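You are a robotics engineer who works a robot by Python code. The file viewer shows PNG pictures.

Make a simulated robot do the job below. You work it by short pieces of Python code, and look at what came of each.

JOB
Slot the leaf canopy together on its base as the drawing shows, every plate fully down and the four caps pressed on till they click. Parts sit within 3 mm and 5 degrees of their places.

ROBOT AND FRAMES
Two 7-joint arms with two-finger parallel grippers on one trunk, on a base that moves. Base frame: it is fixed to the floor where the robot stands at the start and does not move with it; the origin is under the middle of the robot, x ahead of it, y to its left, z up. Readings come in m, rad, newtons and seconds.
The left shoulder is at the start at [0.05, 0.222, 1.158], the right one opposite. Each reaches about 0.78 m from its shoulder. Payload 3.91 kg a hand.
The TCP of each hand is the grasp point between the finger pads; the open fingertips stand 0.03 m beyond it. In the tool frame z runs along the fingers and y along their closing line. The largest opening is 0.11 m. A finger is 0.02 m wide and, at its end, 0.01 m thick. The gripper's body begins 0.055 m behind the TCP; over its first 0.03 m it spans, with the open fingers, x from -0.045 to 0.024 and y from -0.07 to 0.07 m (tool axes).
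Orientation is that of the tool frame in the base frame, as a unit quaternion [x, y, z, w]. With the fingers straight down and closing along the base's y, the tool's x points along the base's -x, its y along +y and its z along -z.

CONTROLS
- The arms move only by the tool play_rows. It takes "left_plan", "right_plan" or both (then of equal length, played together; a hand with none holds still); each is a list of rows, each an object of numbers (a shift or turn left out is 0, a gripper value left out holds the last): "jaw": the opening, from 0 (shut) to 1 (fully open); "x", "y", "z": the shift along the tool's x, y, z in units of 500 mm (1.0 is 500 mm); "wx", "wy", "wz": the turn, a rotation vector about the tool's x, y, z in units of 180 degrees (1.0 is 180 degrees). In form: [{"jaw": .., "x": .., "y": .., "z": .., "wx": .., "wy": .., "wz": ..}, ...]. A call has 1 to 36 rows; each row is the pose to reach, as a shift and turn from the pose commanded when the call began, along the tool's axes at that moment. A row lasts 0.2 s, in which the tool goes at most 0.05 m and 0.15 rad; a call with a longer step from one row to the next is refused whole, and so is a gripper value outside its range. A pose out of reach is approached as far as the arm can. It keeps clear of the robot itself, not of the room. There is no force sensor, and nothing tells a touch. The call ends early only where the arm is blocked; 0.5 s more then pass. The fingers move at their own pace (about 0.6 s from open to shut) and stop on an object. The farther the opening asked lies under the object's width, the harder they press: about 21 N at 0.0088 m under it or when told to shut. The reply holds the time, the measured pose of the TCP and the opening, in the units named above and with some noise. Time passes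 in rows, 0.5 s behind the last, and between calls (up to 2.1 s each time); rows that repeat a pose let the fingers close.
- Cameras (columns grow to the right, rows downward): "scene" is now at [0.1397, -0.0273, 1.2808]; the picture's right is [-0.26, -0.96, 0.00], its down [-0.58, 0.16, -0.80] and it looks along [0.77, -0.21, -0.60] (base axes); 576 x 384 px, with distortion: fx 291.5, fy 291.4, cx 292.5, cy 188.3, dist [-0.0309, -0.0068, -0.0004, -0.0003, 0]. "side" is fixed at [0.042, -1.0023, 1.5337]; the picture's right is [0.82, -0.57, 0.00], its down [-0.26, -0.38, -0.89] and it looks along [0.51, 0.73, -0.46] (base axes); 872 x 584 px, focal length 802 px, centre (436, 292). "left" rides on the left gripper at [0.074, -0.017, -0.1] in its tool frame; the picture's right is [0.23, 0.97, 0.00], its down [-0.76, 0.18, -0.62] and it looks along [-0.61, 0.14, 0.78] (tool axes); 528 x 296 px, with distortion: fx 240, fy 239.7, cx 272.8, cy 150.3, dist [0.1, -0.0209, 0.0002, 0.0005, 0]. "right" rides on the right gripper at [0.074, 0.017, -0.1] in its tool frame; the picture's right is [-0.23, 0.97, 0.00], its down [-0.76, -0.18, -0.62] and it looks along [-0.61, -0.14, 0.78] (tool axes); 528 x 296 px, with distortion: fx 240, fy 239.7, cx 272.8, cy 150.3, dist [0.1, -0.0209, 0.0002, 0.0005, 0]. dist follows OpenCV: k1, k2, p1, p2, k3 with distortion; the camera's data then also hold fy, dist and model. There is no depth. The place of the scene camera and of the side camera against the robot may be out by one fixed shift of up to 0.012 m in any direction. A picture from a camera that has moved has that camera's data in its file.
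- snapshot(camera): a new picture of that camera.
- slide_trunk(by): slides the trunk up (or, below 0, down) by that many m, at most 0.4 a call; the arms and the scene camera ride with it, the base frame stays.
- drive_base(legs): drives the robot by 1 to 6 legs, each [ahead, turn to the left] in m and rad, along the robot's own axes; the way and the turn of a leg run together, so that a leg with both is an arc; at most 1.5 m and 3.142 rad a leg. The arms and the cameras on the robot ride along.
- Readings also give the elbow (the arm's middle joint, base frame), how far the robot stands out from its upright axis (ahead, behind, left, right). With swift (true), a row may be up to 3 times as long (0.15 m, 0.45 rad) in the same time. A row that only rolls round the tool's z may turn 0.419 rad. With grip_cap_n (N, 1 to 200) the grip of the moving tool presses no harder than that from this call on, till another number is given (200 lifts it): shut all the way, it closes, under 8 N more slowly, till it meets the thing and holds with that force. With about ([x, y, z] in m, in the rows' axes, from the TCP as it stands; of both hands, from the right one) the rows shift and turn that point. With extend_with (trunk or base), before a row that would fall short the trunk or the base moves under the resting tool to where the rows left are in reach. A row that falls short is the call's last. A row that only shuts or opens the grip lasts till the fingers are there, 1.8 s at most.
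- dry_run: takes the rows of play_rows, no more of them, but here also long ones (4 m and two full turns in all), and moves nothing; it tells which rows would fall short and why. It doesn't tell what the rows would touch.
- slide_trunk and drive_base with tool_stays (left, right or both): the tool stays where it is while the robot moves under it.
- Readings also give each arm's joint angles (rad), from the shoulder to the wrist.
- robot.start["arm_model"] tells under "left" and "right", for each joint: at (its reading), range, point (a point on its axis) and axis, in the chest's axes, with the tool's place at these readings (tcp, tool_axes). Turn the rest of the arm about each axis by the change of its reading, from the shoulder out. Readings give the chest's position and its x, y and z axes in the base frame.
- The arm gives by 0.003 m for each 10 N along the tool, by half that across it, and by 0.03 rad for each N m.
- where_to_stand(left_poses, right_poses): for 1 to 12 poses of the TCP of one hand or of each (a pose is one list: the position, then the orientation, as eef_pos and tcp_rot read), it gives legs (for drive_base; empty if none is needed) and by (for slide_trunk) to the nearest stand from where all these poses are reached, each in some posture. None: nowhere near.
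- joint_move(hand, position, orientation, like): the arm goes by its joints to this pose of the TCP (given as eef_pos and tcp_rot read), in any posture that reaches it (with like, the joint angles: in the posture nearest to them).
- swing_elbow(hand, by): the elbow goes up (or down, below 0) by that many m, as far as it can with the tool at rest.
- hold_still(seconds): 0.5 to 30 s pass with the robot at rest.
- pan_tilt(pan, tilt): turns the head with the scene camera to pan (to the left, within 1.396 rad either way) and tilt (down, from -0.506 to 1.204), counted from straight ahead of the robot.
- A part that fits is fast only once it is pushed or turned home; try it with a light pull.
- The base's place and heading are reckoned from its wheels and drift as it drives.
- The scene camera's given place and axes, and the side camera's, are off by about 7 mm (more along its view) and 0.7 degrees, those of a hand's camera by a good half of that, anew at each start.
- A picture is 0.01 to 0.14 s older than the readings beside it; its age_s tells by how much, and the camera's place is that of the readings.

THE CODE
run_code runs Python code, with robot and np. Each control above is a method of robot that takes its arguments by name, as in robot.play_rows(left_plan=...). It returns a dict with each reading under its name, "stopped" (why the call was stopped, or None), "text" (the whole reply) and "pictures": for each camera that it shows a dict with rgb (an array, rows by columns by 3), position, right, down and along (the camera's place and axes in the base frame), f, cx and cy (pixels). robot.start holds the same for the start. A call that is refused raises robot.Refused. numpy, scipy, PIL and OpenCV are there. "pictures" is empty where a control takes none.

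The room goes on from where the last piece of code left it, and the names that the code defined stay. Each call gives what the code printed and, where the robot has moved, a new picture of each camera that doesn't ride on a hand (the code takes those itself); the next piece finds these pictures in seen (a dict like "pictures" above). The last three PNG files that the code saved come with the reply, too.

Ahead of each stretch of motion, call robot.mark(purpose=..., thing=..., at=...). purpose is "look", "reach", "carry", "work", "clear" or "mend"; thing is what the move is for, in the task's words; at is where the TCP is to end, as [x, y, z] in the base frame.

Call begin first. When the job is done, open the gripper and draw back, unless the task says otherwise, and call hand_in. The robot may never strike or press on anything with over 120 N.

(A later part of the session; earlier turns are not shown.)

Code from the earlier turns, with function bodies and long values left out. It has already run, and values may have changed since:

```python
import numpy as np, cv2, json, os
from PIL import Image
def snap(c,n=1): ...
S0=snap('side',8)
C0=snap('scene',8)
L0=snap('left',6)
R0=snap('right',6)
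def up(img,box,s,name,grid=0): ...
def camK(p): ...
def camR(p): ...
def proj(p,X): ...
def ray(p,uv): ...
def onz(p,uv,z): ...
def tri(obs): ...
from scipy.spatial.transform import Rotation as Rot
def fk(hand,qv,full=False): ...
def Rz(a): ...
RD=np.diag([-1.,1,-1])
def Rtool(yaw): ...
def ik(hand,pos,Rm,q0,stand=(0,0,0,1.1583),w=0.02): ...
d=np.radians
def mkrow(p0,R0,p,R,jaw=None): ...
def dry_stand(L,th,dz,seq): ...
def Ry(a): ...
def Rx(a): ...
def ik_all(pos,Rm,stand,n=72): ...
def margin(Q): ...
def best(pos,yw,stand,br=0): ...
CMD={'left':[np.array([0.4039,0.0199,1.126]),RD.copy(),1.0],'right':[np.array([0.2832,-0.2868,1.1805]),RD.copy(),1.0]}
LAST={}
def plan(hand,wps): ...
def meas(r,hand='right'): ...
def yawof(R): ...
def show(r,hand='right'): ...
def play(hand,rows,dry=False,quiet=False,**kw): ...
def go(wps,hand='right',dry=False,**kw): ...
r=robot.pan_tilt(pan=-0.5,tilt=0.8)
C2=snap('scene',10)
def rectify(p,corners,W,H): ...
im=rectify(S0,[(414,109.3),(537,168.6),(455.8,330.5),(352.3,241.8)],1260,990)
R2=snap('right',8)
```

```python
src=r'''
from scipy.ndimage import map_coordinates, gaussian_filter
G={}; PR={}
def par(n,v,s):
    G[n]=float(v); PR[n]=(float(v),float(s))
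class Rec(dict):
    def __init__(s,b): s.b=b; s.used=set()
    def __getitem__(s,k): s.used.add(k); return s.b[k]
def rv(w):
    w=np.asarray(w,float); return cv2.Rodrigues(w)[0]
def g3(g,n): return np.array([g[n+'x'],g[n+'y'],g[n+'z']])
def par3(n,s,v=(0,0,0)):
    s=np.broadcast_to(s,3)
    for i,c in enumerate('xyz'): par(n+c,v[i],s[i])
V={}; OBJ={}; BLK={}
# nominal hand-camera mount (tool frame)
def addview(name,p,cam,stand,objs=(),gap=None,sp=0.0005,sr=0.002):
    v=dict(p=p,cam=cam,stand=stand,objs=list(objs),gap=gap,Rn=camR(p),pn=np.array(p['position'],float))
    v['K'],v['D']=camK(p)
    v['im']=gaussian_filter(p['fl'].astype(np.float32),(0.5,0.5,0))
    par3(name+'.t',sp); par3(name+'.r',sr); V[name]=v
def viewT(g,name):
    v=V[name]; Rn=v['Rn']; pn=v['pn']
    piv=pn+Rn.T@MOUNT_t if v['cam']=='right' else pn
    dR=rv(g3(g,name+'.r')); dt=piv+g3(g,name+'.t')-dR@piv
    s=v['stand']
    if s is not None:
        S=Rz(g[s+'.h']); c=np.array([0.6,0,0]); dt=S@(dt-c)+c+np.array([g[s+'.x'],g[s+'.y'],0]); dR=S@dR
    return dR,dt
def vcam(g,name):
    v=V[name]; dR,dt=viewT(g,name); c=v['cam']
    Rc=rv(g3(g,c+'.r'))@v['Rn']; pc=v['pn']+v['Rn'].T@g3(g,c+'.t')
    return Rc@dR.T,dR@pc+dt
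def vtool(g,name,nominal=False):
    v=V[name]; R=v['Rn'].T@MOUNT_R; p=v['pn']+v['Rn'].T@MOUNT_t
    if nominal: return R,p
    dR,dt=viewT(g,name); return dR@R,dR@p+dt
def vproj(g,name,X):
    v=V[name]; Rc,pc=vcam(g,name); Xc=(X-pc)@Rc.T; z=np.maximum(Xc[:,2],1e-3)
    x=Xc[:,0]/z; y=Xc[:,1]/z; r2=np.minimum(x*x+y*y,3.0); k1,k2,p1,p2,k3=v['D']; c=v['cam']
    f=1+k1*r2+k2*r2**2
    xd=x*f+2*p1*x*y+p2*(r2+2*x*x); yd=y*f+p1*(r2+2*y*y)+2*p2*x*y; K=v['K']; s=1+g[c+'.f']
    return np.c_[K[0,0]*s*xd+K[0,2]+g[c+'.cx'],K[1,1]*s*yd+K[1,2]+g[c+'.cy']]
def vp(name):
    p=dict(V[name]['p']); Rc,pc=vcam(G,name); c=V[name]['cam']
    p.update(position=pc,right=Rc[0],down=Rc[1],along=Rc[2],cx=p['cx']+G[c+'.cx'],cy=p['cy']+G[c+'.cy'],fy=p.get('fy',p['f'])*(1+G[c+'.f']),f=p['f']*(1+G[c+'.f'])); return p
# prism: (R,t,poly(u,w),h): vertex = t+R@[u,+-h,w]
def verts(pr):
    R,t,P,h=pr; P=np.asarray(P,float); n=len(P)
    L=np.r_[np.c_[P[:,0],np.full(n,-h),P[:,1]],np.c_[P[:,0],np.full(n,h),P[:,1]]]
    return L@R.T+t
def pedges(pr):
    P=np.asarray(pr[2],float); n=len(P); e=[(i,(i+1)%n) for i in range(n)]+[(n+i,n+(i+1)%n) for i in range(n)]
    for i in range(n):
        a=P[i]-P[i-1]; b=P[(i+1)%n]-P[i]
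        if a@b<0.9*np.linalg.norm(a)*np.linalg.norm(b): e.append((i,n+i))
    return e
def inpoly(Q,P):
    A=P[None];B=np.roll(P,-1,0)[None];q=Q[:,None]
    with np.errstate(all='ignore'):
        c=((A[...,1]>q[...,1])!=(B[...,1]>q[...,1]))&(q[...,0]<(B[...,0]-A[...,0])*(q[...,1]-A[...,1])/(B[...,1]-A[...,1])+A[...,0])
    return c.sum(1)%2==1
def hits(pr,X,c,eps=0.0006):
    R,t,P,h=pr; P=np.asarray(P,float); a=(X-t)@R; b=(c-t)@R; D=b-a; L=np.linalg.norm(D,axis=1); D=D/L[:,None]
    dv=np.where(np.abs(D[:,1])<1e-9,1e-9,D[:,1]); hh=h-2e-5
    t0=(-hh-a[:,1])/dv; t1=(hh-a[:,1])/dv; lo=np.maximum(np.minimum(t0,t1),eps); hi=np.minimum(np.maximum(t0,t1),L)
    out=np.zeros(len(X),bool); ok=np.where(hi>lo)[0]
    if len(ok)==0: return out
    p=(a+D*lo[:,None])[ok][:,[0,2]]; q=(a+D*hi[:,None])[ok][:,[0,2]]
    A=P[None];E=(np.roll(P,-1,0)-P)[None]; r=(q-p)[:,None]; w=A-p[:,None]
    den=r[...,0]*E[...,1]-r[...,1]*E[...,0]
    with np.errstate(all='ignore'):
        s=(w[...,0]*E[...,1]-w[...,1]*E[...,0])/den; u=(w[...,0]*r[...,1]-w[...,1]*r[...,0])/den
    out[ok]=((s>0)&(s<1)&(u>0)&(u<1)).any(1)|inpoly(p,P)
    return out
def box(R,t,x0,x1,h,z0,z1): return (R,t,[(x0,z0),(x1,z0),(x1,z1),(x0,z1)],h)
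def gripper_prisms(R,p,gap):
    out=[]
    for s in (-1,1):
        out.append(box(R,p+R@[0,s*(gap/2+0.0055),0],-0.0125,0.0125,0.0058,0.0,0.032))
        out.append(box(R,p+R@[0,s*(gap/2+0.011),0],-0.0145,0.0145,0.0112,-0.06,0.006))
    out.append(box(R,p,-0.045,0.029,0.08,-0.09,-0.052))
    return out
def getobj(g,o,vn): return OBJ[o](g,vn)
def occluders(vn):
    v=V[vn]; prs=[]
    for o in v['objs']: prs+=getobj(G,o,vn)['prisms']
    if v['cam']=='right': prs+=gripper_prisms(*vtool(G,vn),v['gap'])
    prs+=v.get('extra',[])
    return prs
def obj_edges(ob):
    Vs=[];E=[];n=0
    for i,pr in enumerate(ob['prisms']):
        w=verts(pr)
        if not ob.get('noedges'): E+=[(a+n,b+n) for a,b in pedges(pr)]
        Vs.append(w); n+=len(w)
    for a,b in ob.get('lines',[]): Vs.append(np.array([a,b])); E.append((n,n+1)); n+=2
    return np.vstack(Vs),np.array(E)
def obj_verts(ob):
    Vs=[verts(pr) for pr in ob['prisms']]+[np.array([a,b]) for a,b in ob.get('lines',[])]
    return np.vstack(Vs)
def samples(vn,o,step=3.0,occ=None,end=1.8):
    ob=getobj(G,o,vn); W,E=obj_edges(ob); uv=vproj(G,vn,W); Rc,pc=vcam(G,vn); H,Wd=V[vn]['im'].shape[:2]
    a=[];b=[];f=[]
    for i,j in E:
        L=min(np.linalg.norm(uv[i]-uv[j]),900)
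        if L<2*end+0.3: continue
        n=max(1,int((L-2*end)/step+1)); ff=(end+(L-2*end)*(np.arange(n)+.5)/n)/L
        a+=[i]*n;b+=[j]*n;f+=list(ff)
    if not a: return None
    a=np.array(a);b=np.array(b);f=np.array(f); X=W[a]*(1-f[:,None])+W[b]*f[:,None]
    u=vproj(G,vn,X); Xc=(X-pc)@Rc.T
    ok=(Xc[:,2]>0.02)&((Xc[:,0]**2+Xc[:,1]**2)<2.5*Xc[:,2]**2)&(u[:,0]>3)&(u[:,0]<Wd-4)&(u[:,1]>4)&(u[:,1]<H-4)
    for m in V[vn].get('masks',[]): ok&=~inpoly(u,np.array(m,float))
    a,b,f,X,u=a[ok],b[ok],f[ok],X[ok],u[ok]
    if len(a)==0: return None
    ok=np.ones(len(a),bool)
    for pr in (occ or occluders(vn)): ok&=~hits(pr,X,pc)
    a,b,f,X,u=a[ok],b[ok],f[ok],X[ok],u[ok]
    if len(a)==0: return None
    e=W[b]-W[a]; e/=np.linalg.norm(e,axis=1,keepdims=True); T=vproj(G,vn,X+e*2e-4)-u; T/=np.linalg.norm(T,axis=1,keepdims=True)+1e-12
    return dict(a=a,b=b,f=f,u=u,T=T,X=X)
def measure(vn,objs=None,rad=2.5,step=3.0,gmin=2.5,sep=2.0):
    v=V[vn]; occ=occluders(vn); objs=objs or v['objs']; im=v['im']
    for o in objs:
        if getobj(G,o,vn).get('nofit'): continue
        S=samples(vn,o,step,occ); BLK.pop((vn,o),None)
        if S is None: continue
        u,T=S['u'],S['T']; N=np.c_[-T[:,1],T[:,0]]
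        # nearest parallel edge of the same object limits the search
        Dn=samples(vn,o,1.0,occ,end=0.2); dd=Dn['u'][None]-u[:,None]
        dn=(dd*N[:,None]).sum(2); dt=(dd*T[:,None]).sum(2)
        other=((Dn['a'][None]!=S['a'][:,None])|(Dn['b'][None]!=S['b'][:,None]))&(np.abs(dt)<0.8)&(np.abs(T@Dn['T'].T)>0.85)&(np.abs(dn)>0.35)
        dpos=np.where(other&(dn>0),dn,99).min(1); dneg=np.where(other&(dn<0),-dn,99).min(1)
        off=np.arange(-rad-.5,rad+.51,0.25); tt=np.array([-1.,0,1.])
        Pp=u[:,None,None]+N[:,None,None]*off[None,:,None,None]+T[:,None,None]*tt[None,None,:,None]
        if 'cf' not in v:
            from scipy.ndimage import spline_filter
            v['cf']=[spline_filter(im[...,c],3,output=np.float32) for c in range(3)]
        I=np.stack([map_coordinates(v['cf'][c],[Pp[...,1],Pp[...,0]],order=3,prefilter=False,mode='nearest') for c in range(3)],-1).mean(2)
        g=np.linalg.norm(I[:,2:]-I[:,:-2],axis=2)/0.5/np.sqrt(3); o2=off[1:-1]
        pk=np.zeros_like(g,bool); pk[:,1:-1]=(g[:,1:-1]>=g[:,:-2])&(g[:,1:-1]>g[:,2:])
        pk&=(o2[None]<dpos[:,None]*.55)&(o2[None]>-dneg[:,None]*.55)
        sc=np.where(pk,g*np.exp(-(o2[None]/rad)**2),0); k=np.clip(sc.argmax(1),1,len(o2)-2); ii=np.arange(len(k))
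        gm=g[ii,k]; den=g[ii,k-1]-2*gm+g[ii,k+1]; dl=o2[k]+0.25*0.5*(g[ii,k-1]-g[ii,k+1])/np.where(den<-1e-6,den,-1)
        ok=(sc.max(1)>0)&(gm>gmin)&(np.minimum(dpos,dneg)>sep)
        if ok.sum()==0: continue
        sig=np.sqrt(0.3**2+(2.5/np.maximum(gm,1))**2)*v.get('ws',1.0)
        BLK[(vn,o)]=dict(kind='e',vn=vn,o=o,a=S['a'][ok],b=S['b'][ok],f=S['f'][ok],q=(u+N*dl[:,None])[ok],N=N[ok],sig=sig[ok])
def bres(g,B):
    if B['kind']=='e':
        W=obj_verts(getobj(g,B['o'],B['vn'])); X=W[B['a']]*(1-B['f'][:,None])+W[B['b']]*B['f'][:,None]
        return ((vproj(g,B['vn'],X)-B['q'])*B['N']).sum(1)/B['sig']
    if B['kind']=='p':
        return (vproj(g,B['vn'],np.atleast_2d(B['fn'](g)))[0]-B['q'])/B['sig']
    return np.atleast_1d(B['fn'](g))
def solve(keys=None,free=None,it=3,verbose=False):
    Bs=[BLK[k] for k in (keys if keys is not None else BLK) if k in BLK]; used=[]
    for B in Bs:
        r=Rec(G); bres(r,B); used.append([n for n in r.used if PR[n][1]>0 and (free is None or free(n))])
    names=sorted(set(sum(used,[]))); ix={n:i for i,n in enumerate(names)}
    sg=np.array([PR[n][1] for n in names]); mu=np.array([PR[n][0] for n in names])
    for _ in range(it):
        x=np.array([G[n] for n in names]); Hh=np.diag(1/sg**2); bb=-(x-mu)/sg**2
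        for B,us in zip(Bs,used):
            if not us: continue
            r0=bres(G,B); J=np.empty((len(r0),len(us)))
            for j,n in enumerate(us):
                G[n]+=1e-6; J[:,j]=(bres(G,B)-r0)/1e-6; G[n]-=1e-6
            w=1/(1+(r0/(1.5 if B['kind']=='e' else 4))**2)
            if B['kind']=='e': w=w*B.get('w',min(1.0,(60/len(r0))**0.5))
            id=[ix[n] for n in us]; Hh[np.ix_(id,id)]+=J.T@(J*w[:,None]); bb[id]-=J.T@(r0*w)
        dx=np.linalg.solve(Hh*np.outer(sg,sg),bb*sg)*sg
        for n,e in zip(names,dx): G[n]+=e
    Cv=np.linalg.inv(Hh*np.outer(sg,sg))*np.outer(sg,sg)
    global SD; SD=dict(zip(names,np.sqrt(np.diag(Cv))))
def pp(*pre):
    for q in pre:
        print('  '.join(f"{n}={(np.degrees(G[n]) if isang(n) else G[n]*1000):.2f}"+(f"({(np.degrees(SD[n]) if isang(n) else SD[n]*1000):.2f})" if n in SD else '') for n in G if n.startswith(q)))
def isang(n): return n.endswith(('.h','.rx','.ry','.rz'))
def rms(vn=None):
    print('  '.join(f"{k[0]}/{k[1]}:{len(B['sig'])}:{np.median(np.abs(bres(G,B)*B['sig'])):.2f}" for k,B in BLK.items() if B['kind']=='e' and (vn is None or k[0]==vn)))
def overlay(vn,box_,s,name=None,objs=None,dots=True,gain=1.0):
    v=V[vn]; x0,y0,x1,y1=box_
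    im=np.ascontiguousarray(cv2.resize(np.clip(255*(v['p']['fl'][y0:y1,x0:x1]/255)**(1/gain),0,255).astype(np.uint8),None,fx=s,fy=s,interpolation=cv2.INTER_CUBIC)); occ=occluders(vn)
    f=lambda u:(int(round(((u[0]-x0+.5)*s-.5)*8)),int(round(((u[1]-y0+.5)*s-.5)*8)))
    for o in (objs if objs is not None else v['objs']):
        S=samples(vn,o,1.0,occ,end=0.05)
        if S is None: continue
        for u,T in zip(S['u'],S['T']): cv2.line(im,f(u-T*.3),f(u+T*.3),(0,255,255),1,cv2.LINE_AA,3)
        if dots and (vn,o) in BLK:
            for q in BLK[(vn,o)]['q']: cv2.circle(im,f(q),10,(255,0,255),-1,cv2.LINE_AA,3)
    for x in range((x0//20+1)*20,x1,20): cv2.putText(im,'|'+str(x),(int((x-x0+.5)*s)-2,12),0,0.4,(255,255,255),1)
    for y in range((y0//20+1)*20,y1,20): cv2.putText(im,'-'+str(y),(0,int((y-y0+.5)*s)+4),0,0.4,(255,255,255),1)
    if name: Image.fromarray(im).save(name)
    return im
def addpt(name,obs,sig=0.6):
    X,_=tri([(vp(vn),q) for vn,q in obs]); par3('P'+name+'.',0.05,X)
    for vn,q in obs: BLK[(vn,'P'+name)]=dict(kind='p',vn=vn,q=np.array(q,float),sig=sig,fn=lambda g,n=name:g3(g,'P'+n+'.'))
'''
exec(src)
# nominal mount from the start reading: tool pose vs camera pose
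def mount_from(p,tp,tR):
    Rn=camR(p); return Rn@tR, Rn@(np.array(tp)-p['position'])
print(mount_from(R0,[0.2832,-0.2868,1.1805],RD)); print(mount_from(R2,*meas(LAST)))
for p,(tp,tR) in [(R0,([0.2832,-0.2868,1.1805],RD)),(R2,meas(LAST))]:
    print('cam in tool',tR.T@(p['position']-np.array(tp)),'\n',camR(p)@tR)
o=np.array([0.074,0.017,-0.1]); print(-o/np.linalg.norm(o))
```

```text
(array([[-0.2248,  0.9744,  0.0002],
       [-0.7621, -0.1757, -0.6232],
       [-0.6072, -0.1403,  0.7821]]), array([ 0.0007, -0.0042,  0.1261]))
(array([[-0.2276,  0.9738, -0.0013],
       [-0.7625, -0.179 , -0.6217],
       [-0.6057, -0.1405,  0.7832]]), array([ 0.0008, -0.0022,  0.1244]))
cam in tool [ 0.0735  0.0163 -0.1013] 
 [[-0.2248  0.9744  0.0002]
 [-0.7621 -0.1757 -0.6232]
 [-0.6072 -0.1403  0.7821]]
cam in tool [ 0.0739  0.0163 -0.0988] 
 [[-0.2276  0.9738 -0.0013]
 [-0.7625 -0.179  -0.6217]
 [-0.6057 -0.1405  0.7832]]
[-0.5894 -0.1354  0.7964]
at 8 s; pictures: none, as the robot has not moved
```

```python
az=np.arcsin(0.2256); el=np.arcsin(0.6234)
al=np.array([-np.sin(el)*np.cos(az),-np.sin(el)*np.sin(az),np.cos(el)]); ri=np.array([-np.sin(az),np.cos(az),0])
MOUNT_R=np.array([ri,np.cross(al,ri),al]); MOUNT_t=MOUNT_R@-np.array([0.0735,0.017,-0.1003]); print(MOUNT_R)
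G.clear();PR.clear();V.clear();BLK.clear()
for c,(st,sr) in dict(right=(0.003,0.006),left=(0.003,0.006),scene=(0.008,0.01),side=(0.012,0.012)).items():
    par3(c+'.t',st); par3(c+'.r',sr); par(c+'.f',0,0.003); par(c+'.cx',0,0.5); par(c+'.cy',0,0.5)
for n in 'xy': par('st0.'+n,0,0.004)
par('st0.h',0,0.006)
par('zt',0.853,0.01)
par('base.x',0.594,0.02);par('base.y',0.161,0.02);par('base.h',d(-5.2),0.05);par('base.T',0.012,0.002);par('base.W',0.055,0.002);par('base.L',0.185,0.004)
par('sock.a',0.026,0.001);par('sock.b',0.144,0.003);par('sock.o',0.0135,0.001);par('sock.i',0.0097,0.001);par('sock.H',0.018,0.002)
ZX=np.array([[1.,0,0],[0,0,-1],[0,1,0]])  # prism v axis -> z ; (u,w)->(x,-y)
def baseT(g): return Rz(g['base.h']),np.array([g['base.x'],g['base.y'],g['zt']+g['base.T']])
def o_base(g,vn):
    R,t=baseT(g); return dict(prisms=[box(R,t,-g['base.W'],g['base.W'],g['base.L'],-g['base.T'],0)])
SK={'FR':(-1,-1),'BR':(1,-1),'FL':(-1,1),'BL':(1,1)}
def sockpos(g,k):
    R,t=baseT(g); return t+R@[SK[k][0]*g['sock.a'],SK[k][1]*g['sock.b'],0]
def o_sock(k):
    def f(g,vn):
        R,_=baseT(g); c=sockpos(g,k); o,i,H=g['sock.o'],g['sock.i'],g['sock.H']
        prs=[]; lines=[]
        for m in range(4):
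            Rm=R@Rz(m*np.pi/2); prs.append(box(Rm,c,i,o,o,0,H)); q=lambda x,y,z:c+Rm@[x,y,z]
            lines+=[(q(o,-o,0),q(o,o,0)),(q(o,-o,H),q(o,o,H)),(q(o,o,0),q(o,o,H)),(q(i,-i,H),q(i,i,H)),(q(i,-i,0),q(i,i,0))]
        return dict(prisms=prs,lines=lines,noedges=True)
    return f
OBJ['base']=o_base
for k in SK: OBJ['s'+k]=o_sock(k)
par('post.w',0.009,0.001);par('post.H',0.093,0.004);par('post.s',0.0035,0.001);par('post.d',0.036,0.005)
def post_prism(g,R,t):
    w,H,s,dp=g['post.w'],g['post.H'],g['post.s'],g['post.d']
    return (R,t,[(-w,0),(w,0),(w,H),(s,H),(s,H-dp),(-s,H-dp),(-s,H),(-w,H)],w)   # slot runs along local y
def o_post(n):
    return lambda g,vn:dict(prisms=[post_prism(g,Rz(g[n+'.h']),np.array([g[n+'.x'],g[n+'.y'],g['zt']]))])
par('cap.w',0.012,0.001);par('cap.H',0.015,0.002)
def o_cap(n):
    return lambda g,vn:dict(prisms=[box(Rz(g[n+'.h']),np.array([g[n+'.x'],g[n+'.y'],g['zt']]),-g['cap.w'],g['cap.w'],g['cap.w'],0,g['cap.H'])])
addview('S0',S0,'side',None,sp=1e-5,sr=1e-5); addview('C0',C0,'scene','st0',sp=0.001,sr=0.003); addview('L0',L0,'left','st0'); addview('R0',R0,'right','st0',gap=0.11)
addview('C2',C2,'scene',None,sp=0.001,sr=0.003); addview('R2',R2,'right',None,gap=0.11)
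U=lambda x0,y0,s:(lambda X,Y:(x0+(X+.5)/s-.5,y0+(Y+.5)/s-.5))
ra=U(270,0,6); rb=U(60,0,6); cc=U(115,150,6); cd=U(340,110,5.5)
addpt('scrFR',[('S0',(333.9,349.1)),('C0',(229.9,245.3)),('L0',(240.7,105.3)),('R0',(439.9,119.5)),('R2',ra(278,53)),('C2',cc(1329,770))])
addpt('scrBR',[('S0',(384.5,335.1)),('C0',(229.7,213.1)),('L0',(229.7,145.3)),('R2',ra(150,364)),('C2',cc(1321,501))])
addpt('scrFL',[('C0',(28.1,270.1)),('L0',(417.1,156.5)),('R2',ra(1258,450)),('C2',cc(117,679))])
addpt('dot',[('S0',(277.5,281.9)),('C0',(74.5,263.3)),('R2',ra(1050,386)),('C2',cc(375,686))],0.3)
addpt('cap0',[('C0',(252.6,203.0)),('L0',(201.9,148.3)),('R2',rb(1237,384)),('C2',cd(112,632))])
addpt('post2',[('S0',(447,299.3)),('C0',(255.2,158.5)),('R2',rb(1124,628)),('C2',cd(185,365))])
addpt('post3',[('S0',(517.7,369.3)),('C0',(356,154)),('R2',rb(296,275)),('C2',cd(878,447))])
addpt('post4',[('S0',(542,276)),('C0',(254.3,124.2)),('R2',rb(964,1014)),('C2',cd(165,75))])
addpt('post1',[('S0',(365.5,231.5)),('C2',cc(580,102))])
addpt('cap1',[('S0',(557.5,327.8)),('C0',(273.5,147.5)),('R2',rb(877,855)),('C2',cd(241,221))])
addpt('cap2',[('S0',(604,354.5)),('C0',(305.5,141.8)),('C2',cd(455,207))])
addpt('cap3',[('S0',(627,380.3)),('C0',(332.5,142.3)),('R2',rb(410,724)),('C2',cd(635,243))])
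addpt('bTR',[('S0',(537,168.6)),('C2',(363.7,40.6))]);addpt('bTL',[('S0',(414,109.3)),('C2',(150.3,35)),('C0',(38,66))])
addpt('bBR',[('S0',(455.8,330.5)),('C2',(349.3,191.3)),('R2',rb(1196,628))]);addpt('bBL',[('S0',(352.3,241.8)),('C2',(160.7,181)),('C0',(59.5,201))])
addpt('tBR',[('S0',(703,412)),('C2',cd(803,207)),('R2',rb(135,745)),('C0',(357.5,136))],1.0)
solve(it=4)
pp('right.','scene.','side.','st0.')
for n in G:
    if n.startswith('P') and n.endswith('x'): print(n,g3(G,n[:-1]),[ (k[0],np.round(bres(G,B)*B['sig'],1).tolist()) for k,B in BLK.items() if k[1]==n[:-2]])
```

```text
[[-0.2256  0.9742  0.    ]
 [-0.7617 -0.1764 -0.6234]
 [-0.6073 -0.1406  0.7819]]
right.tx=0.42(2.48)  right.ty=-0.99(2.47)  right.tz=-1.43(2.35)  right.rx=0.04(0.27)  right.ry=0.00(0.23)  right.rz=0.03(0.22)  right.f=-0.70(2.83)  right.cx=-38.67(474.12)  right.cy=-48.28(484.42)
scene.tx=-6.27(3.14)  scene.ty=1.86(3.48)  scene.tz=11.31(3.08)  scene.rx=0.53(0.31)  scene.ry=-0.05(0.27)  scene.rz=-0.17(0.24)  scene.f=0.72(2.88)  scene.cx=37.93(484.11)  scene.cy=-122.23(487.92)
side.tx=1.53(6.34)  side.ty=-0.85(6.71)  side.tz=-0.73(8.85)  side.rx=0.07(0.28)  side.ry=0.09(0.27)  side.rz=-0.04(0.29)  side.f=-0.05(2.91)  side.cx=-3.87(499.40)  side.cy=-5.48(499.36)
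st0.x=-0.12(2.07)  st0.y=0.24(1.95)  st0.h=0.12(0.21)
PscrFR.x [ 0.5342 -0.0078  0.8599] [('S0', [-0.1, 0.2]), ('C0', [-0.0, -0.3]), ('L0', [0.0, 0.2]), ('R0', [0.0, -0.0]), ('R2', [-0.2, -0.2]), ('C2', [-0.2, -0.1])]
PscrBR.x [ 0.6244 -0.0158  0.8596] [('S0', [-0.1, -0.0]), ('C0', [-0.2, -0.1]), ('L0', [-0.0, 0.1]), ('R2', [-0.3, 0.1]), ('C2', [-0.0, 0.2])]
PscrFL.x [0.5658 0.3422 0.86  ] [('C0', [0.4, 0.1]), ('L0', [0.1, -0.2]), ('R2', [0.1, 0.1]), ('C2', [-0.1, -0.3])]
Pdot.x [0.5628 0.2653 0.8595] [('S0', [0.0, -0.0]), ('C0', [0.0, -0.1]), ('R2', [-0.0, 0.0]), ('C2', [-0.1, 0.1])]
Pcap0.x [ 0.6455 -0.0677  0.8578] [('C0', [-0.2, 0.2]), ('L0', [-0.2, -0.0]), ('R2', [0.2, 0.2]), ('C2', [0.2, -0.0])]
Ppost2.x [ 0.6994 -0.0889  0.9362] [('S0', [0.3, -0.4]), ('C0', [-0.2, 0.4]), ('R2', [0.1, -0.3]), ('C2', [0.2, -0.0])]
Ppost3.x [ 0.6585 -0.311   0.9368] [('S0', [-0.1, 0.2]), ('C0', [0.0, 0.1]), ('R2', [0.1, -0.1]), ('C2', [0.1, -0.4])]
Ppost4.x [ 0.8746 -0.1159  0.9373] [('S0', [-0.1, 0.4]), ('C0', [-0.1, -0.2]), ('R2', [0.1, -0.2]), ('C2', [0.0, -0.7])]
Ppost1.x [0.7298 0.2199 0.9364] [('S0', [-0.1, 0.1]), ('C2', [0.0, -0.1])]
Pcap1.x [ 0.8713 -0.1647  0.8611] [('S0', [-0.4, 0.7]), ('C0', [-0.0, -0.2]), ('R2', [0.2, 0.6]), ('C2', [0.3, -0.3])]
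Pcap2.x [ 0.8804 -0.2647  0.8587] [('S0', [0.2, -0.4]), ('C0', [0.4, 0.2]), ('C2', [-0.2, 0.5])]
Pcap3.x [ 0.8539 -0.3383  0.8597] [('S0', [0.0, -0.2]), ('C0', [-0.0, 0.4]), ('R2', [-0.2, 0.2]), ('C2', [-0.0, 0.2])]
PbTR.x [ 0.8867 -0.0748  1.1122] [('S0', [0.0, -0.1]), ('C2', [0.0, 0.1])]
PbTL.x [0.9227 0.3412 1.1143] [('S0', [0.1, -0.1]), ('C2', [0.3, 0.2]), ('C0', [-0.4, -0.1])]
PbBR.x [ 0.738  -0.0609  0.8524] [('S0', [0.2, -0.2]), ('C2', [0.0, 0.3]), ('R2', [0.1, -0.1])]
PbBL.x [0.776  0.3601 0.8528] [('S0', [-0.0, -0.1]), ('C2', [0.0, -0.1]), ('C0', [0.0, 0.1])]
PtBR.x [ 0.9009 -0.4439  0.8446] [('S0', [0.0, -0.0]), ('C2', [-0.8, -0.4]), ('R2', [-0.3, -0.6]), ('C0', [0.2, -0.1])]
at 8 s; pictures: none, as the robot has not moved
```

```python
par('zt',0.847,0.01); par('post.H',0.090,0.003); par('cap.H',0.014,0.002)
c=(g3(G,'PscrBR.')+g3(G,'PscrFL.'))/2; par('base.x',c[0],0.02); par('base.y',c[1],0.02)
for n in ['post1','post2','post3','post4','cap0','cap1','cap2','cap3']:
    X=g3(G,'P'+n+'.'); par(n+'.x',X[0],0.01); par(n+'.y',X[1],0.01); par(n+'.h',0,1.0); OBJ[n]=(o_post if n[0]=='p' else o_cap)(n)
BS=['base','sFR','sBR','sFL','sBL']
V['S0']['objs']=BS+['post1','post2','post3','post4','cap1','cap2','cap3']; V['S0']['masks']=[[(240,240),(269,240),(269,330),(240,330)]]
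V['C2']['objs']=BS+['post1','post2','post3','post4','cap0','cap1','cap2']
V['R2']['objs']=BS+['post2','post3','post4','cap0','cap1','cap3']
V['C0']['objs']=BS+['post2','post3','cap0']
V['L0']['objs']=['base','sFR','sBR','cap0']; V['L0']['masks']=[[(350,115),(385,115),(410,150),(440,200),(370,220),(350,145)]]
def gradscore(o,vns):
    s=0;n=0
    for vn in vns:
        v=V[vn]
        if o not in v['objs']: continue
        S=samples(vn,o,1.0,getobj(G,o,vn)['prisms']+(gripper_prisms(*vtool(G,vn),v['gap']) if v['cam']=='right' else []),end=0.5)
        if S is None: continue
        N=np.c_[-S['T'][:,1],S['T'][:,0]]; a=S['u']+N*.7; b=S['u']-N*.7
        gv=np.linalg.norm(np.stack([map_coordinates(v['im'][...,c],a.T[::-1],order=1)-map_coordinates(v['im'][...,c],b.T[::-1],order=1) for c in range(3)],1),axis=1)
        s+=np.sqrt(gv).sum(); n+=len(gv)
    return s/max(n,1)
def yawsearch(o,vns,rng):
    sc=[]
    for a in rng: G[o+'.h']=d(a); sc.append(gradscore(o,vns))
    a=rng[int(np.argmax(sc))]; par(o+'.h',d(a),0.3); return a
for n in ['post1','post2','post3','post4']: print(n,yawsearch(n,list(V),np.arange(-90,90,3)))
for n in ['cap0','cap1','cap2','cap3']: print(n,yawsearch(n,list(V),np.arange(-45,45,3)))
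for rad in (2.5,1.5):
    for vn in V: measure(vn,rad=rad,step=2.0)
    solve(it=3)
pp('right.','scene.','zt','base.','sock.','post','cap'); rms()
overlay('C2',(120,110,520,295),3.5,'a.png',dots=False); overlay('R2',(90,0,500,180),3.5,'b.png',dots=False); overlay('S0',(255,220,645,440),3.5,'c.png',dots=False);
```

```text
post1 60
post2 6
post3 -90
post4 3
cap0 -33
cap1 -45
cap2 12
cap3 -36
right.tx=1.03(1.91)  right.ty=-0.18(1.96)  right.tz=-1.05(2.08)  right.rx=0.00(0.14)  right.ry=0.16(0.15)  right.rz=0.11(0.17)  right.f=-0.44(2.15)  right.cx=-204.89(297.90)  right.cy=-69.02(392.87)
scene.tx=-8.41(2.18)  scene.ty=2.97(2.19)  scene.tz=13.82(2.51)  scene.rx=0.31(0.15)  scene.ry=-0.19(0.19)  scene.rz=-0.04(0.17)  scene.f=-2.45(2.16)  scene.cx=-591.58(355.21)  scene.cy=-410.24(439.33)
zt=848.30(2.98)
base.x=596.78(1.95)  base.y=162.38(2.12)  base.h=-5.13(0.20)  base.T=10.21(0.13)  base.W=55.00(0.28)  base.L=185.47(0.96)
sock.a=26.05(0.14)  sock.b=144.55(0.74)  sock.o=13.01(0.08)  sock.i=9.75(0.12)  sock.H=18.66(0.41)
post.w=9.10(0.05)  post.H=88.35(0.47)  post.s=3.28(0.07)  post.d=32.20(0.42)  post1.x=731.06(2.26)  post1.y=219.30(2.36)  post1.h=60.49(0.60)  post2.x=700.64(2.01)  post2.y=-89.28(1.93)  post2.h=4.38(0.49)  post3.x=660.32(2.14)  post3.y=-312.47(2.33)  post3.h=-94.90(0.39)  post4.x=876.42(2.56)  post4.y=-116.77(2.22)  post4.h=-2.10(0.71)
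cap.w=12.34(0.09)  cap.H=13.55(0.15)  cap0.x=646.04(1.91)  cap0.y=-68.44(1.89)  cap0.h=-31.77(1.10)  cap1.x=872.16(2.58)  cap1.y=-166.60(2.28)  cap1.h=-50.15(1.36)  cap2.x=880.78(2.68)  cap2.y=-266.51(2.48)  cap2.h=10.93(1.26)  cap3.x=854.35(2.68)  cap3.y=-340.25(2.63)  cap3.h=-39.54(0.99)
S0/base:220:0.09  S0/sFR:19:0.18  S0/sBR:17:0.21  S0/sFL:12:0.04  S0/sBL:15:0.11  S0/post1:78:0.27  S0/post2:105:0.12  S0/post3:120:0.20  S0/post4:98:0.15  S0/cap1:22:0.16  S0/cap2:36:0.10  S0/cap3:29:0.12  C0/base:314:0.11  C0/sFR:8:0.20  C0/sBR:7:0.34  C0/sFL:20:0.14  C0/sBL:17:0.11  C0/post2:18:0.08  C0/post3:64:0.09  C0/cap0:24:0.11  L0/base:222:0.06  L0/sFR:14:0.09  L0/sBR:14:0.16  L0/cap0:20:0.04  C2/base:338:0.09  C2/sFR:34:0.16  C2/sBR:20:0.12  C2/sFL:20:0.10  C2/sBL:17:0.10  C2/post1:50:0.21  C2/post2:50:0.11  C2/post3:84:0.07  C2/post4:23:0.06  C2/cap0:20:0.06  C2/cap1:17:0.17  C2/cap2:18:0.09  R2/base:57:0.05  R2/sFR:21:0.25  R2/sBR:28:0.08  R2/sFL:12:0.18  R2/post2:56:0.08  R2/post3:86:0.14  R2/post4:24:0.10  R2/cap0:10:0.22  R2/cap1:18:0.06  R2/cap3:23:0.04
at 8 s; pictures: a.png, b.png, c.png
```

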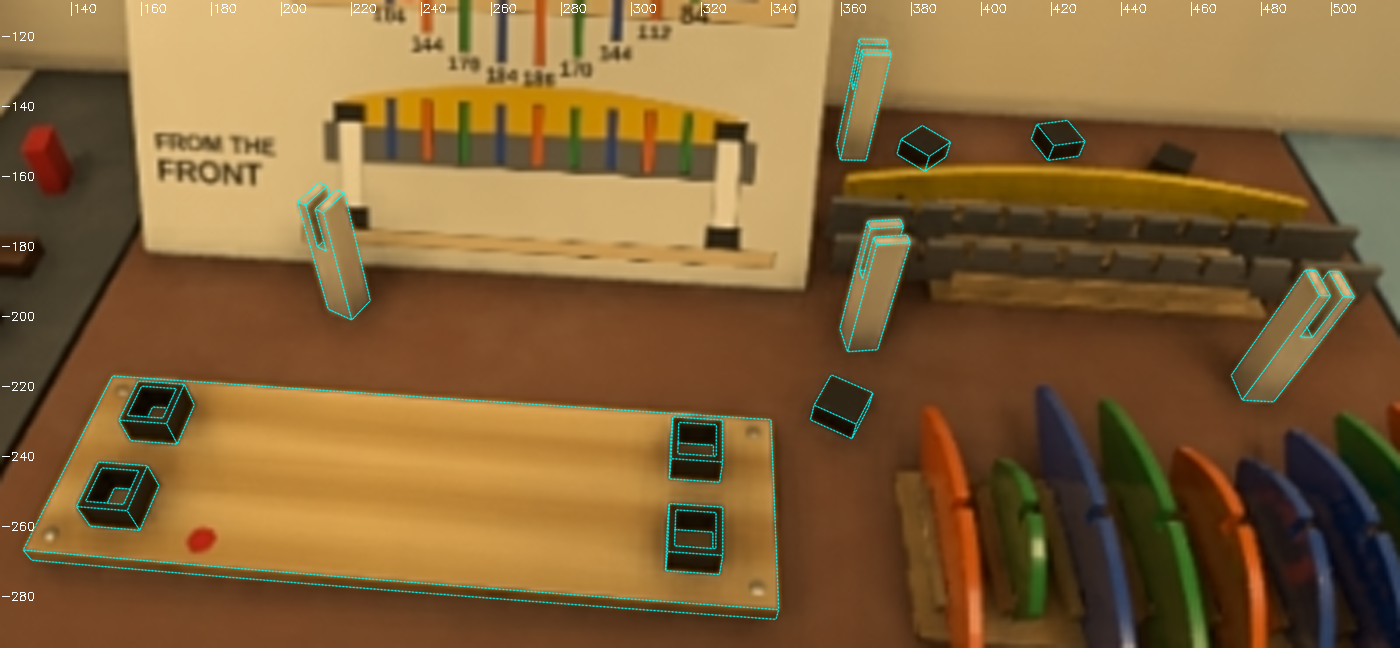

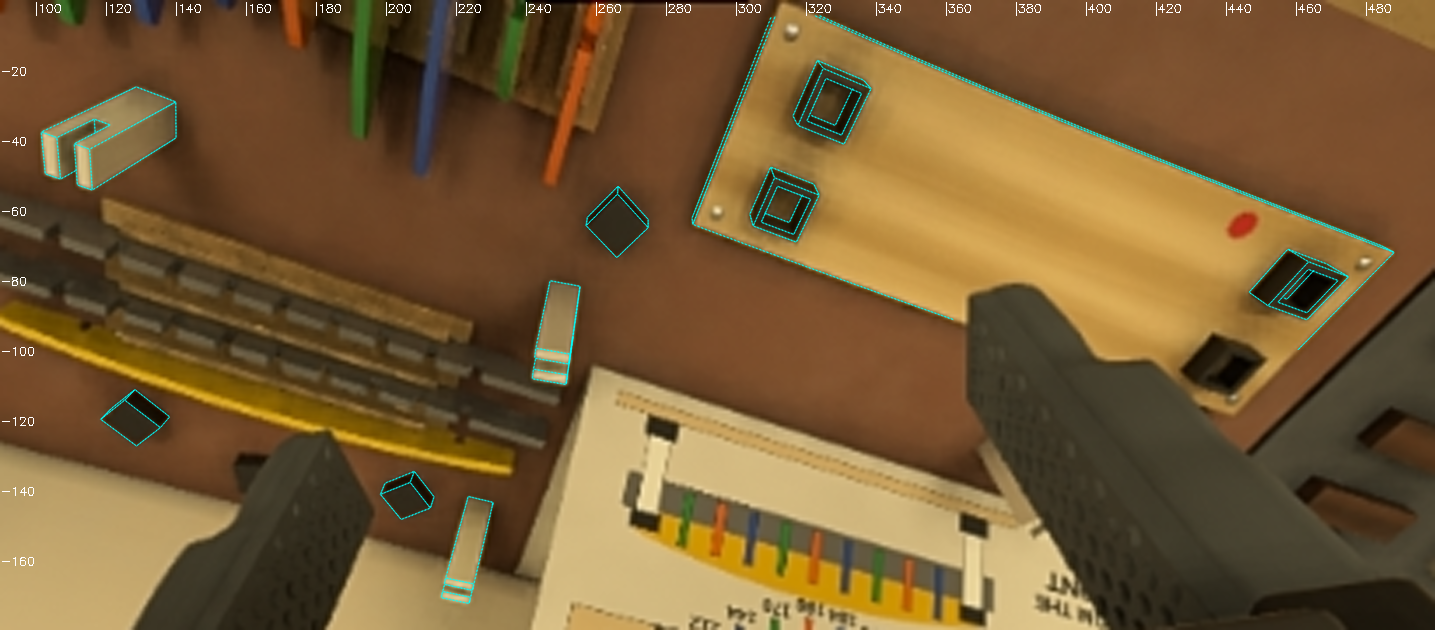

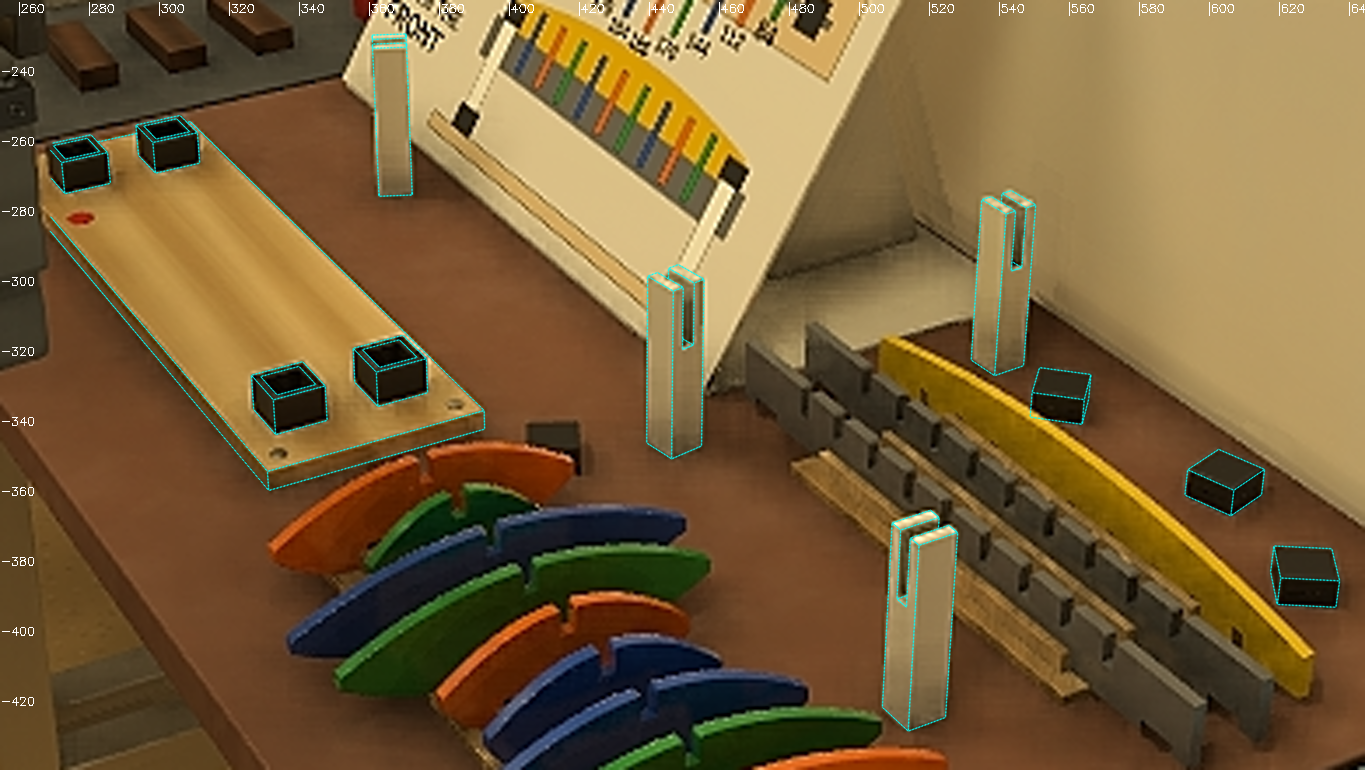

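```python
STAND=(0.170,0.0414,0.491,1.216)
def options(pos,Rm,stand=None,n=36):
    Q,E=ik_all(pos,Rm,stand or STAND,n); m=margin(Q); ok=(m>0)&(Q[:,4]<0)
    for q,e,mm in zip(Q[ok],E[ok],m[ok]): print('   ',np.round(q,2),'elbow',np.round(e,2),round(mm,2))
for k in SK: print(k,sockpos(G,k))
for nm,p,yw in [('post2',[0.69,-0.089,1.04],4.4),('post2 low',[0.70,-0.089,0.925],4.4),('BR',[0.61,0.016,0.96],-5),('post1',[0.731,0.219,0.925],-29.5),('BL',[0.636,0.304,0.96],-95),('FR',[0.558,0.02,0.96],-5)]:
    print(nm); options(p,Rtool(d(yw)))
```

```text
FR [0.5579 0.0207 0.8585]
BR [0.6098 0.0161 0.8585]
FL [0.5838 0.3087 0.8585]
BL [0.6357 0.304  0.8585]
post2
    [ 2.34  1.19 -2.45  1.9  -1.37  1.35 -2.16] elbow [ 0.15 -0.49  0.07] 0.12
    [ 2.    1.28 -2.03  1.9  -1.47  1.49 -2.14] elbow [ 0.15 -0.5   0.03] 0.51
    [ 1.49  1.3  -1.43  1.9  -1.57  1.64 -2.14] elbow [ 0.15 -0.5  -0.  ] 0.37
    [ 1.05  1.25 -0.9   1.9  -1.67  1.78 -2.14] elbow [ 0.15 -0.5  -0.04] 0.23
    [ 0.79  1.14 -0.56  1.9  -1.78  1.92 -2.16] elbow [ 0.16 -0.49 -0.08] 0.09
    [-0.49  2.48  0.    1.9  -0.82  0.84 -2.45] elbow [ 0.18 -0.41  0.2 ] 0.09
    [-0.5   2.34  0.11  1.9  -0.99  0.95 -2.34] elbow [ 0.17 -0.44  0.17] 0.23
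    [-0.54  2.2   0.25  1.9  -1.14  1.08 -2.26] elbow [ 0.16 -0.46  0.14] 0.37
    [-0.63  2.07  0.43  1.9  -1.26  1.21 -2.2 ] elbow [ 0.15 -0.48  0.11] 0.5
    [-0.81  1.95  0.69  1.9  -1.37  1.35 -2.16] elbow [ 0.15 -0.49  0.07] 0.35
    [-1.14  1.86  1.11  1.9  -1.47  1.49 -2.14] elbow [ 0.15 -0.5   0.03] 0.01
post2 low
    [ 2.04  1.08 -2.54  1.79 -1.46  1.   -2.16] elbow [ 0.19 -0.48  0.05] 0.02
    [ 1.83  1.18 -2.23  1.79 -1.57  1.14 -2.15] elbow [ 0.18 -0.49  0.02] 0.33
    [ 1.48  1.24 -1.8   1.79 -1.67  1.27 -2.15] elbow [ 0.16 -0.5  -0.01] 0.72
    [ 1.07  1.24 -1.29  1.79 -1.77  1.41 -2.18] elbow [ 0.15 -0.5  -0.05] 0.6
    [ 0.73  1.17 -0.87  1.79 -1.88  1.54 -2.21] elbow [ 0.15 -0.49 -0.09] 0.46
    [ 0.53  1.07 -0.58  1.79 -1.98  1.67 -2.26] elbow [ 0.14 -0.48 -0.12] 0.33
    [ 0.41  0.95 -0.37  1.79 -2.1   1.8  -2.32] elbow [ 0.14 -0.46 -0.16] 0.21
    [ 0.35  0.82 -0.21  1.79 -2.23  1.91 -2.4 ] elbow [ 0.14 -0.44 -0.19] 0.09
    [-0.88  2.44  0.09  1.79 -1.    0.61 -2.35] elbow [ 0.24 -0.41  0.13] 0.13
    [-0.91  2.31  0.22  1.79 -1.18  0.73 -2.25] elbow [ 0.22 -0.44  0.11] 0.24
    [-0.98  2.18  0.38  1.79 -1.33  0.86 -2.19] elbow [ 0.21 -0.46  0.08] 0.18
    [-1.1   2.06  0.6   1.79 -1.46  1.   -2.16] elbow [ 0.19 -0.48  0.05] 0.05
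BR
    [ 2.06  0.84 -2.42  2.07 -1.49  1.01 -1.49] elbow [ 0.24 -0.43  0.09] 0.14
    [ 1.89  0.94 -2.2   2.07 -1.58  1.16 -1.49] elbow [ 0.23 -0.45  0.05] 0.37
    [ 1.66  1.01 -1.91  2.07 -1.66  1.32 -1.5 ] elbow [ 0.22 -0.46  0.01] 0.44
    [ 1.38  1.03 -1.58  2.07 -1.74  1.47 -1.52] elbow [ 0.22 -0.47 -0.03] 0.44
    [ 1.1   1.01 -1.25  2.07 -1.83  1.62 -1.55] elbow [ 0.21 -0.46 -0.07] 0.39
    [ 0.86  0.94 -0.96  2.07 -1.92  1.76 -1.59] elbow [ 0.2  -0.45 -0.11] 0.25
    [ 0.68  0.84 -0.73  2.07 -2.02  1.9  -1.65] elbow [ 0.19 -0.44 -0.15] 0.11
    [-0.87  2.55  0.39  2.07 -1.27  0.71 -1.57] elbow [ 0.25 -0.38  0.15] 0.01
    [-0.95  2.42  0.54  2.07 -1.39  0.86 -1.52] elbow [ 0.25 -0.41  0.12] 0.14
    [-1.08  2.3   0.72  2.07 -1.49  1.01 -1.49] elbow [ 0.24 -0.43  0.09] 0.08
post1
    [ 1.72  0.04 -2.48  0.85 -0.78  1.06 -1.62] elbow [ 0.35 -0.22  0.03] 0.09
    [ 1.67  0.1  -2.32  0.85 -0.96  1.12 -1.57] elbow [ 0.35 -0.24  0.02] 0.25
    [ 1.61  0.14 -2.15  0.85 -1.14  1.18 -1.53] elbow [ 0.35 -0.25  0.  ] 0.41
    [ 1.55  0.17 -1.98  0.85 -1.3   1.25 -1.5 ] elbow [ 0.35 -0.26 -0.01] 0.58
    [ 1.48  0.2  -1.81  0.85 -1.47  1.32 -1.49] elbow [ 0.34 -0.26 -0.03] 0.6
    [ 1.41  0.21 -1.64  0.85 -1.63  1.39 -1.48] elbow [ 0.34 -0.26 -0.05] 0.61
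    [ 1.34  0.21 -1.46  0.85 -1.78  1.47 -1.49] elbow [ 0.34 -0.26 -0.07] 0.54
    [ 1.27  0.19 -1.29  0.85 -1.94  1.54 -1.51] elbow [ 0.33 -0.26 -0.08] 0.47
    [ 1.2   0.17 -1.12  0.85 -2.1   1.6  -1.55] elbow [ 0.33 -0.25 -0.1 ] 0.41
    [ 1.14  0.13 -0.95  0.85 -2.26  1.66 -1.59] elbow [ 0.32 -0.24 -0.11] 0.35
    [ 1.08  0.08 -0.78  0.85 -2.42  1.71 -1.64] elbow [ 0.32 -0.23 -0.13] 0.29
    [ 1.04  0.03 -0.62  0.85 -2.59  1.76 -1.7 ] elbow [ 0.31 -0.22 -0.14] 0.25
    [ 1.   -0.03 -0.46  0.85 -2.76  1.79 -1.77] elbow [ 0.31 -0.2  -0.15] 0.1
BL
    [ 1.81 -0.17 -2.43  0.92 -0.75  1.09 -0.23] elbow [ 0.34 -0.16  0.06] 0.13
    [ 1.76 -0.11 -2.28  0.92 -0.93  1.14 -0.17] elbow [ 0.34 -0.17  0.04] 0.28
    [ 1.7  -0.07 -2.13  0.92 -1.1   1.21 -0.13] elbow [ 0.34 -0.18  0.03] 0.33
    [ 1.63 -0.03 -1.98  0.92 -1.27  1.28 -0.09] elbow [ 0.35 -0.19  0.01] 0.37
    [ 1.56 -0.01 -1.82  0.92 -1.43  1.36 -0.08] elbow [ 0.35 -0.2  -0.01] 0.39
    [ 1.48  0.   -1.67  0.92 -1.58  1.44 -0.07] elbow [ 0.35 -0.2  -0.03] 0.41
    [ 1.41  0.01 -1.51  0.92 -1.74  1.52 -0.08] elbow [ 0.34 -0.2  -0.05] 0.41
    [ 1.33 -0.   -1.35  0.92 -1.89  1.59 -0.1 ] elbow [ 0.34 -0.2  -0.07] 0.4
    [ 1.26 -0.03 -1.2   0.92 -2.05  1.67 -0.13] elbow [ 0.33 -0.2  -0.08] 0.34
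    [ 1.19 -0.06 -1.04  0.92 -2.21  1.73 -0.17] elbow [ 0.33 -0.19 -0.1 ] 0.27
    [ 1.13 -0.1  -0.89  0.92 -2.38  1.79 -0.22] elbow [ 0.32 -0.18 -0.12] 0.21
    [ 1.07 -0.16 -0.74  0.92 -2.55  1.84 -0.29] elbow [ 0.31 -0.16 -0.13] 0.16
    [ 1.02 -0.22 -0.59  0.92 -2.73  1.88 -0.36] elbow [ 0.3  -0.15 -0.14] 0.13
FR
    [ 2.18  0.71 -2.56  2.24 -1.52  0.87 -1.28] elbow [ 0.25 -0.41  0.12] 0.01
    [ 2.05  0.83 -2.39  2.24 -1.59  1.03 -1.28] elbow [ 0.24 -0.43  0.08] 0.18
    [ 1.86  0.93 -2.16  2.24 -1.66  1.19 -1.28] elbow [ 0.24 -0.45  0.04] 0.27
    [ 1.61  1.   -1.88  2.24 -1.72  1.34 -1.31] elbow [ 0.23 -0.46  0.  ] 0.27
    [ 1.33  1.02 -1.55  2.24 -1.79  1.5  -1.33] elbow [ 0.22 -0.47 -0.04] 0.27
    [ 1.04  0.99 -1.23  2.24 -1.86  1.65 -1.38] elbow [ 0.21 -0.46 -0.08] 0.27
    [ 0.8   0.92 -0.95  2.24 -1.94  1.81 -1.43] elbow [ 0.2  -0.45 -0.13] 0.2
    [ 0.62  0.82 -0.74  2.24 -2.03  1.95 -1.5 ] elbow [ 0.19 -0.43 -0.16] 0.06
    [-0.96  2.43  0.58  2.24 -1.52  0.87 -1.28] elbow [ 0.25 -0.41  0.12] 0.13
    [-1.1   2.31  0.76  2.24 -1.59  1.03 -1.28] elbow [ 0.24 -0.43  0.08] 0.06
at 8 s; pictures: none, as the robot has not moved
```

```python
tp=np.array([0.665,-0.092,1.09]); tR=Rtool(d(4.4))
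Q,E=ik_all(tp,tR,STAND,180); ok=(margin(Q)>0.1)&(Q[:,4]<0)&(Q[:,1]<1.5); Q=Q[ok]; qg=Q[np.argmin(np.abs(Q[:,0]-1.7))]; print(qg)
qa=np.array(LAST['right_joint angles'])
for s in np.linspace(0,1,9):
    T,A=fk('right',qa+(qg-qa)*s); print(round(s,2),Rz(STAND[2])@T+[STAND[0],STAND[1],STAND[3]],Rz(STAND[2])@A[:,2])
```

```text
[ 1.7074  1.3407 -1.5045  1.9829 -1.4613  1.7405 -2.0748]
0.0 [ 0.5559 -0.078   1.241 ] [ 0.0011  0.0023 -1.    ]
0.12 [ 0.5782 -0.1161  1.2314] [ 0.0168  0.0692 -0.9975]
0.25 [ 0.5948 -0.1444  1.2119] [ 0.0138  0.1322 -0.9911]
0.38 [ 0.6083 -0.1589  1.1857] [-0.0038  0.1833 -0.983 ]
0.5 [ 0.6204 -0.159   1.1573] [-0.0298  0.2133 -0.9765]
0.62 [ 0.6315 -0.1473  1.1312] [-0.0547  0.2133 -0.9754]
0.75 [ 0.642  -0.1284  1.1104] [-0.0662  0.1777 -0.9818]
0.88 [ 0.6527 -0.1082  1.0963] [-0.0512  0.1054 -0.9931]
1.0 [ 0.665  -0.0921  1.0899] [ 0.     -0.0001 -1.    ]
at 8 s; pictures: none, as the robot has not moved
```

```python
robot.mark(purpose='reach',thing='post',at=[0.7006,-0.0893,0.925])
r=robot.joint_move(hand='right',position=tp.tolist(),orientation=Rot.from_matrix(tR).as_quat().tolist(),like=qg.tolist())
CMD['right']=[tp.copy(),tR.copy(),1.0]; LAST.update(r); show(r); print(r['text'])
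LOG={}
def look(name,objs,n=6,stand=None,fit=True):
    p=snap('right',n); addview(name,p,'right',stand or CURSTAND,objs,gap=LAST['right_finger_gap'])
    R,t=vtool(G,name,True); LOG[name]=dict(cmd=[CMD['right'][0].copy(),CMD['right'][1].copy()],read=meas(LAST),q=LAST['right_joint angles'],chest=LAST['chest position'])
    print(name,'pic-cmd mm',np.round((t-CMD['right'][0])*1000,2),'deg',np.round(np.degrees(Rot.from_matrix(R@CMD['right'][1].T).as_rotvec()),2))
CURSTAND=None
look('R3',['base','sFR','sBR','post2','post3','post4','cap0','cap1','cap2','cap3'])
overlay('R3',(0,0,528,296),2.6,'a.png');
```

```text
t=11.7 p=[ 0.6661 -0.0911  1.0908] err_mm=[1.1 0.9 0.8] yaw=4.59 roterr_deg=[0.   0.   0.19] gap=0.1102 q=[1.627, 1.34, -1.424, 1.984, -1.477, 1.751, -2.079] chest=[0.1705, 0.0421, 1.2192] stopped=None
clock: 11.7
left_eef_pos: [0.2524, 0.4599, 1.1802]
left_tcp_rot: [-0.243, 0.97, 0.0, -0.001]
left_finger_gap: 0.1099
left_joint angles: [1.943, 1.48, -1.326, 2.255, -1.126, 2.011, -2.262]
left_elbow: [0.0059, 0.5432, 1.2392]
right_eef_pos: [0.6661, -0.0911, 1.0908]
right_tcp_rot: [-0.04, 0.999, 0.0, 0.0]
right_finger_gap: 0.1102
right_joint angles: [1.627, 1.34, -1.424, 1.984, -1.477, 1.751, -2.079]
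right_elbow: [0.5326, -0.3409, 1.2285]
trunk travel left (down, up): [-0.459, 0.024]
robot x, y, heading: [0.169, 0.0419, 0.491]
stands out: [0.421, 0.293, 0.58, 0.571]
chest position: [0.1705, 0.0421, 1.2192]
chest axes: [[0.8821, 0.471, 0.0002], [-0.471, 0.8821, -0.0001], [-0.0002, 0.0, 1.0]]
head pan, tilt: [-0.497, 0.798]
R3 pic-cmd mm [ 0.11 -0.06  0.76] deg [ 0.04 -0.05  0.14]
at 12 s; pictures: scene, side, a.png
```

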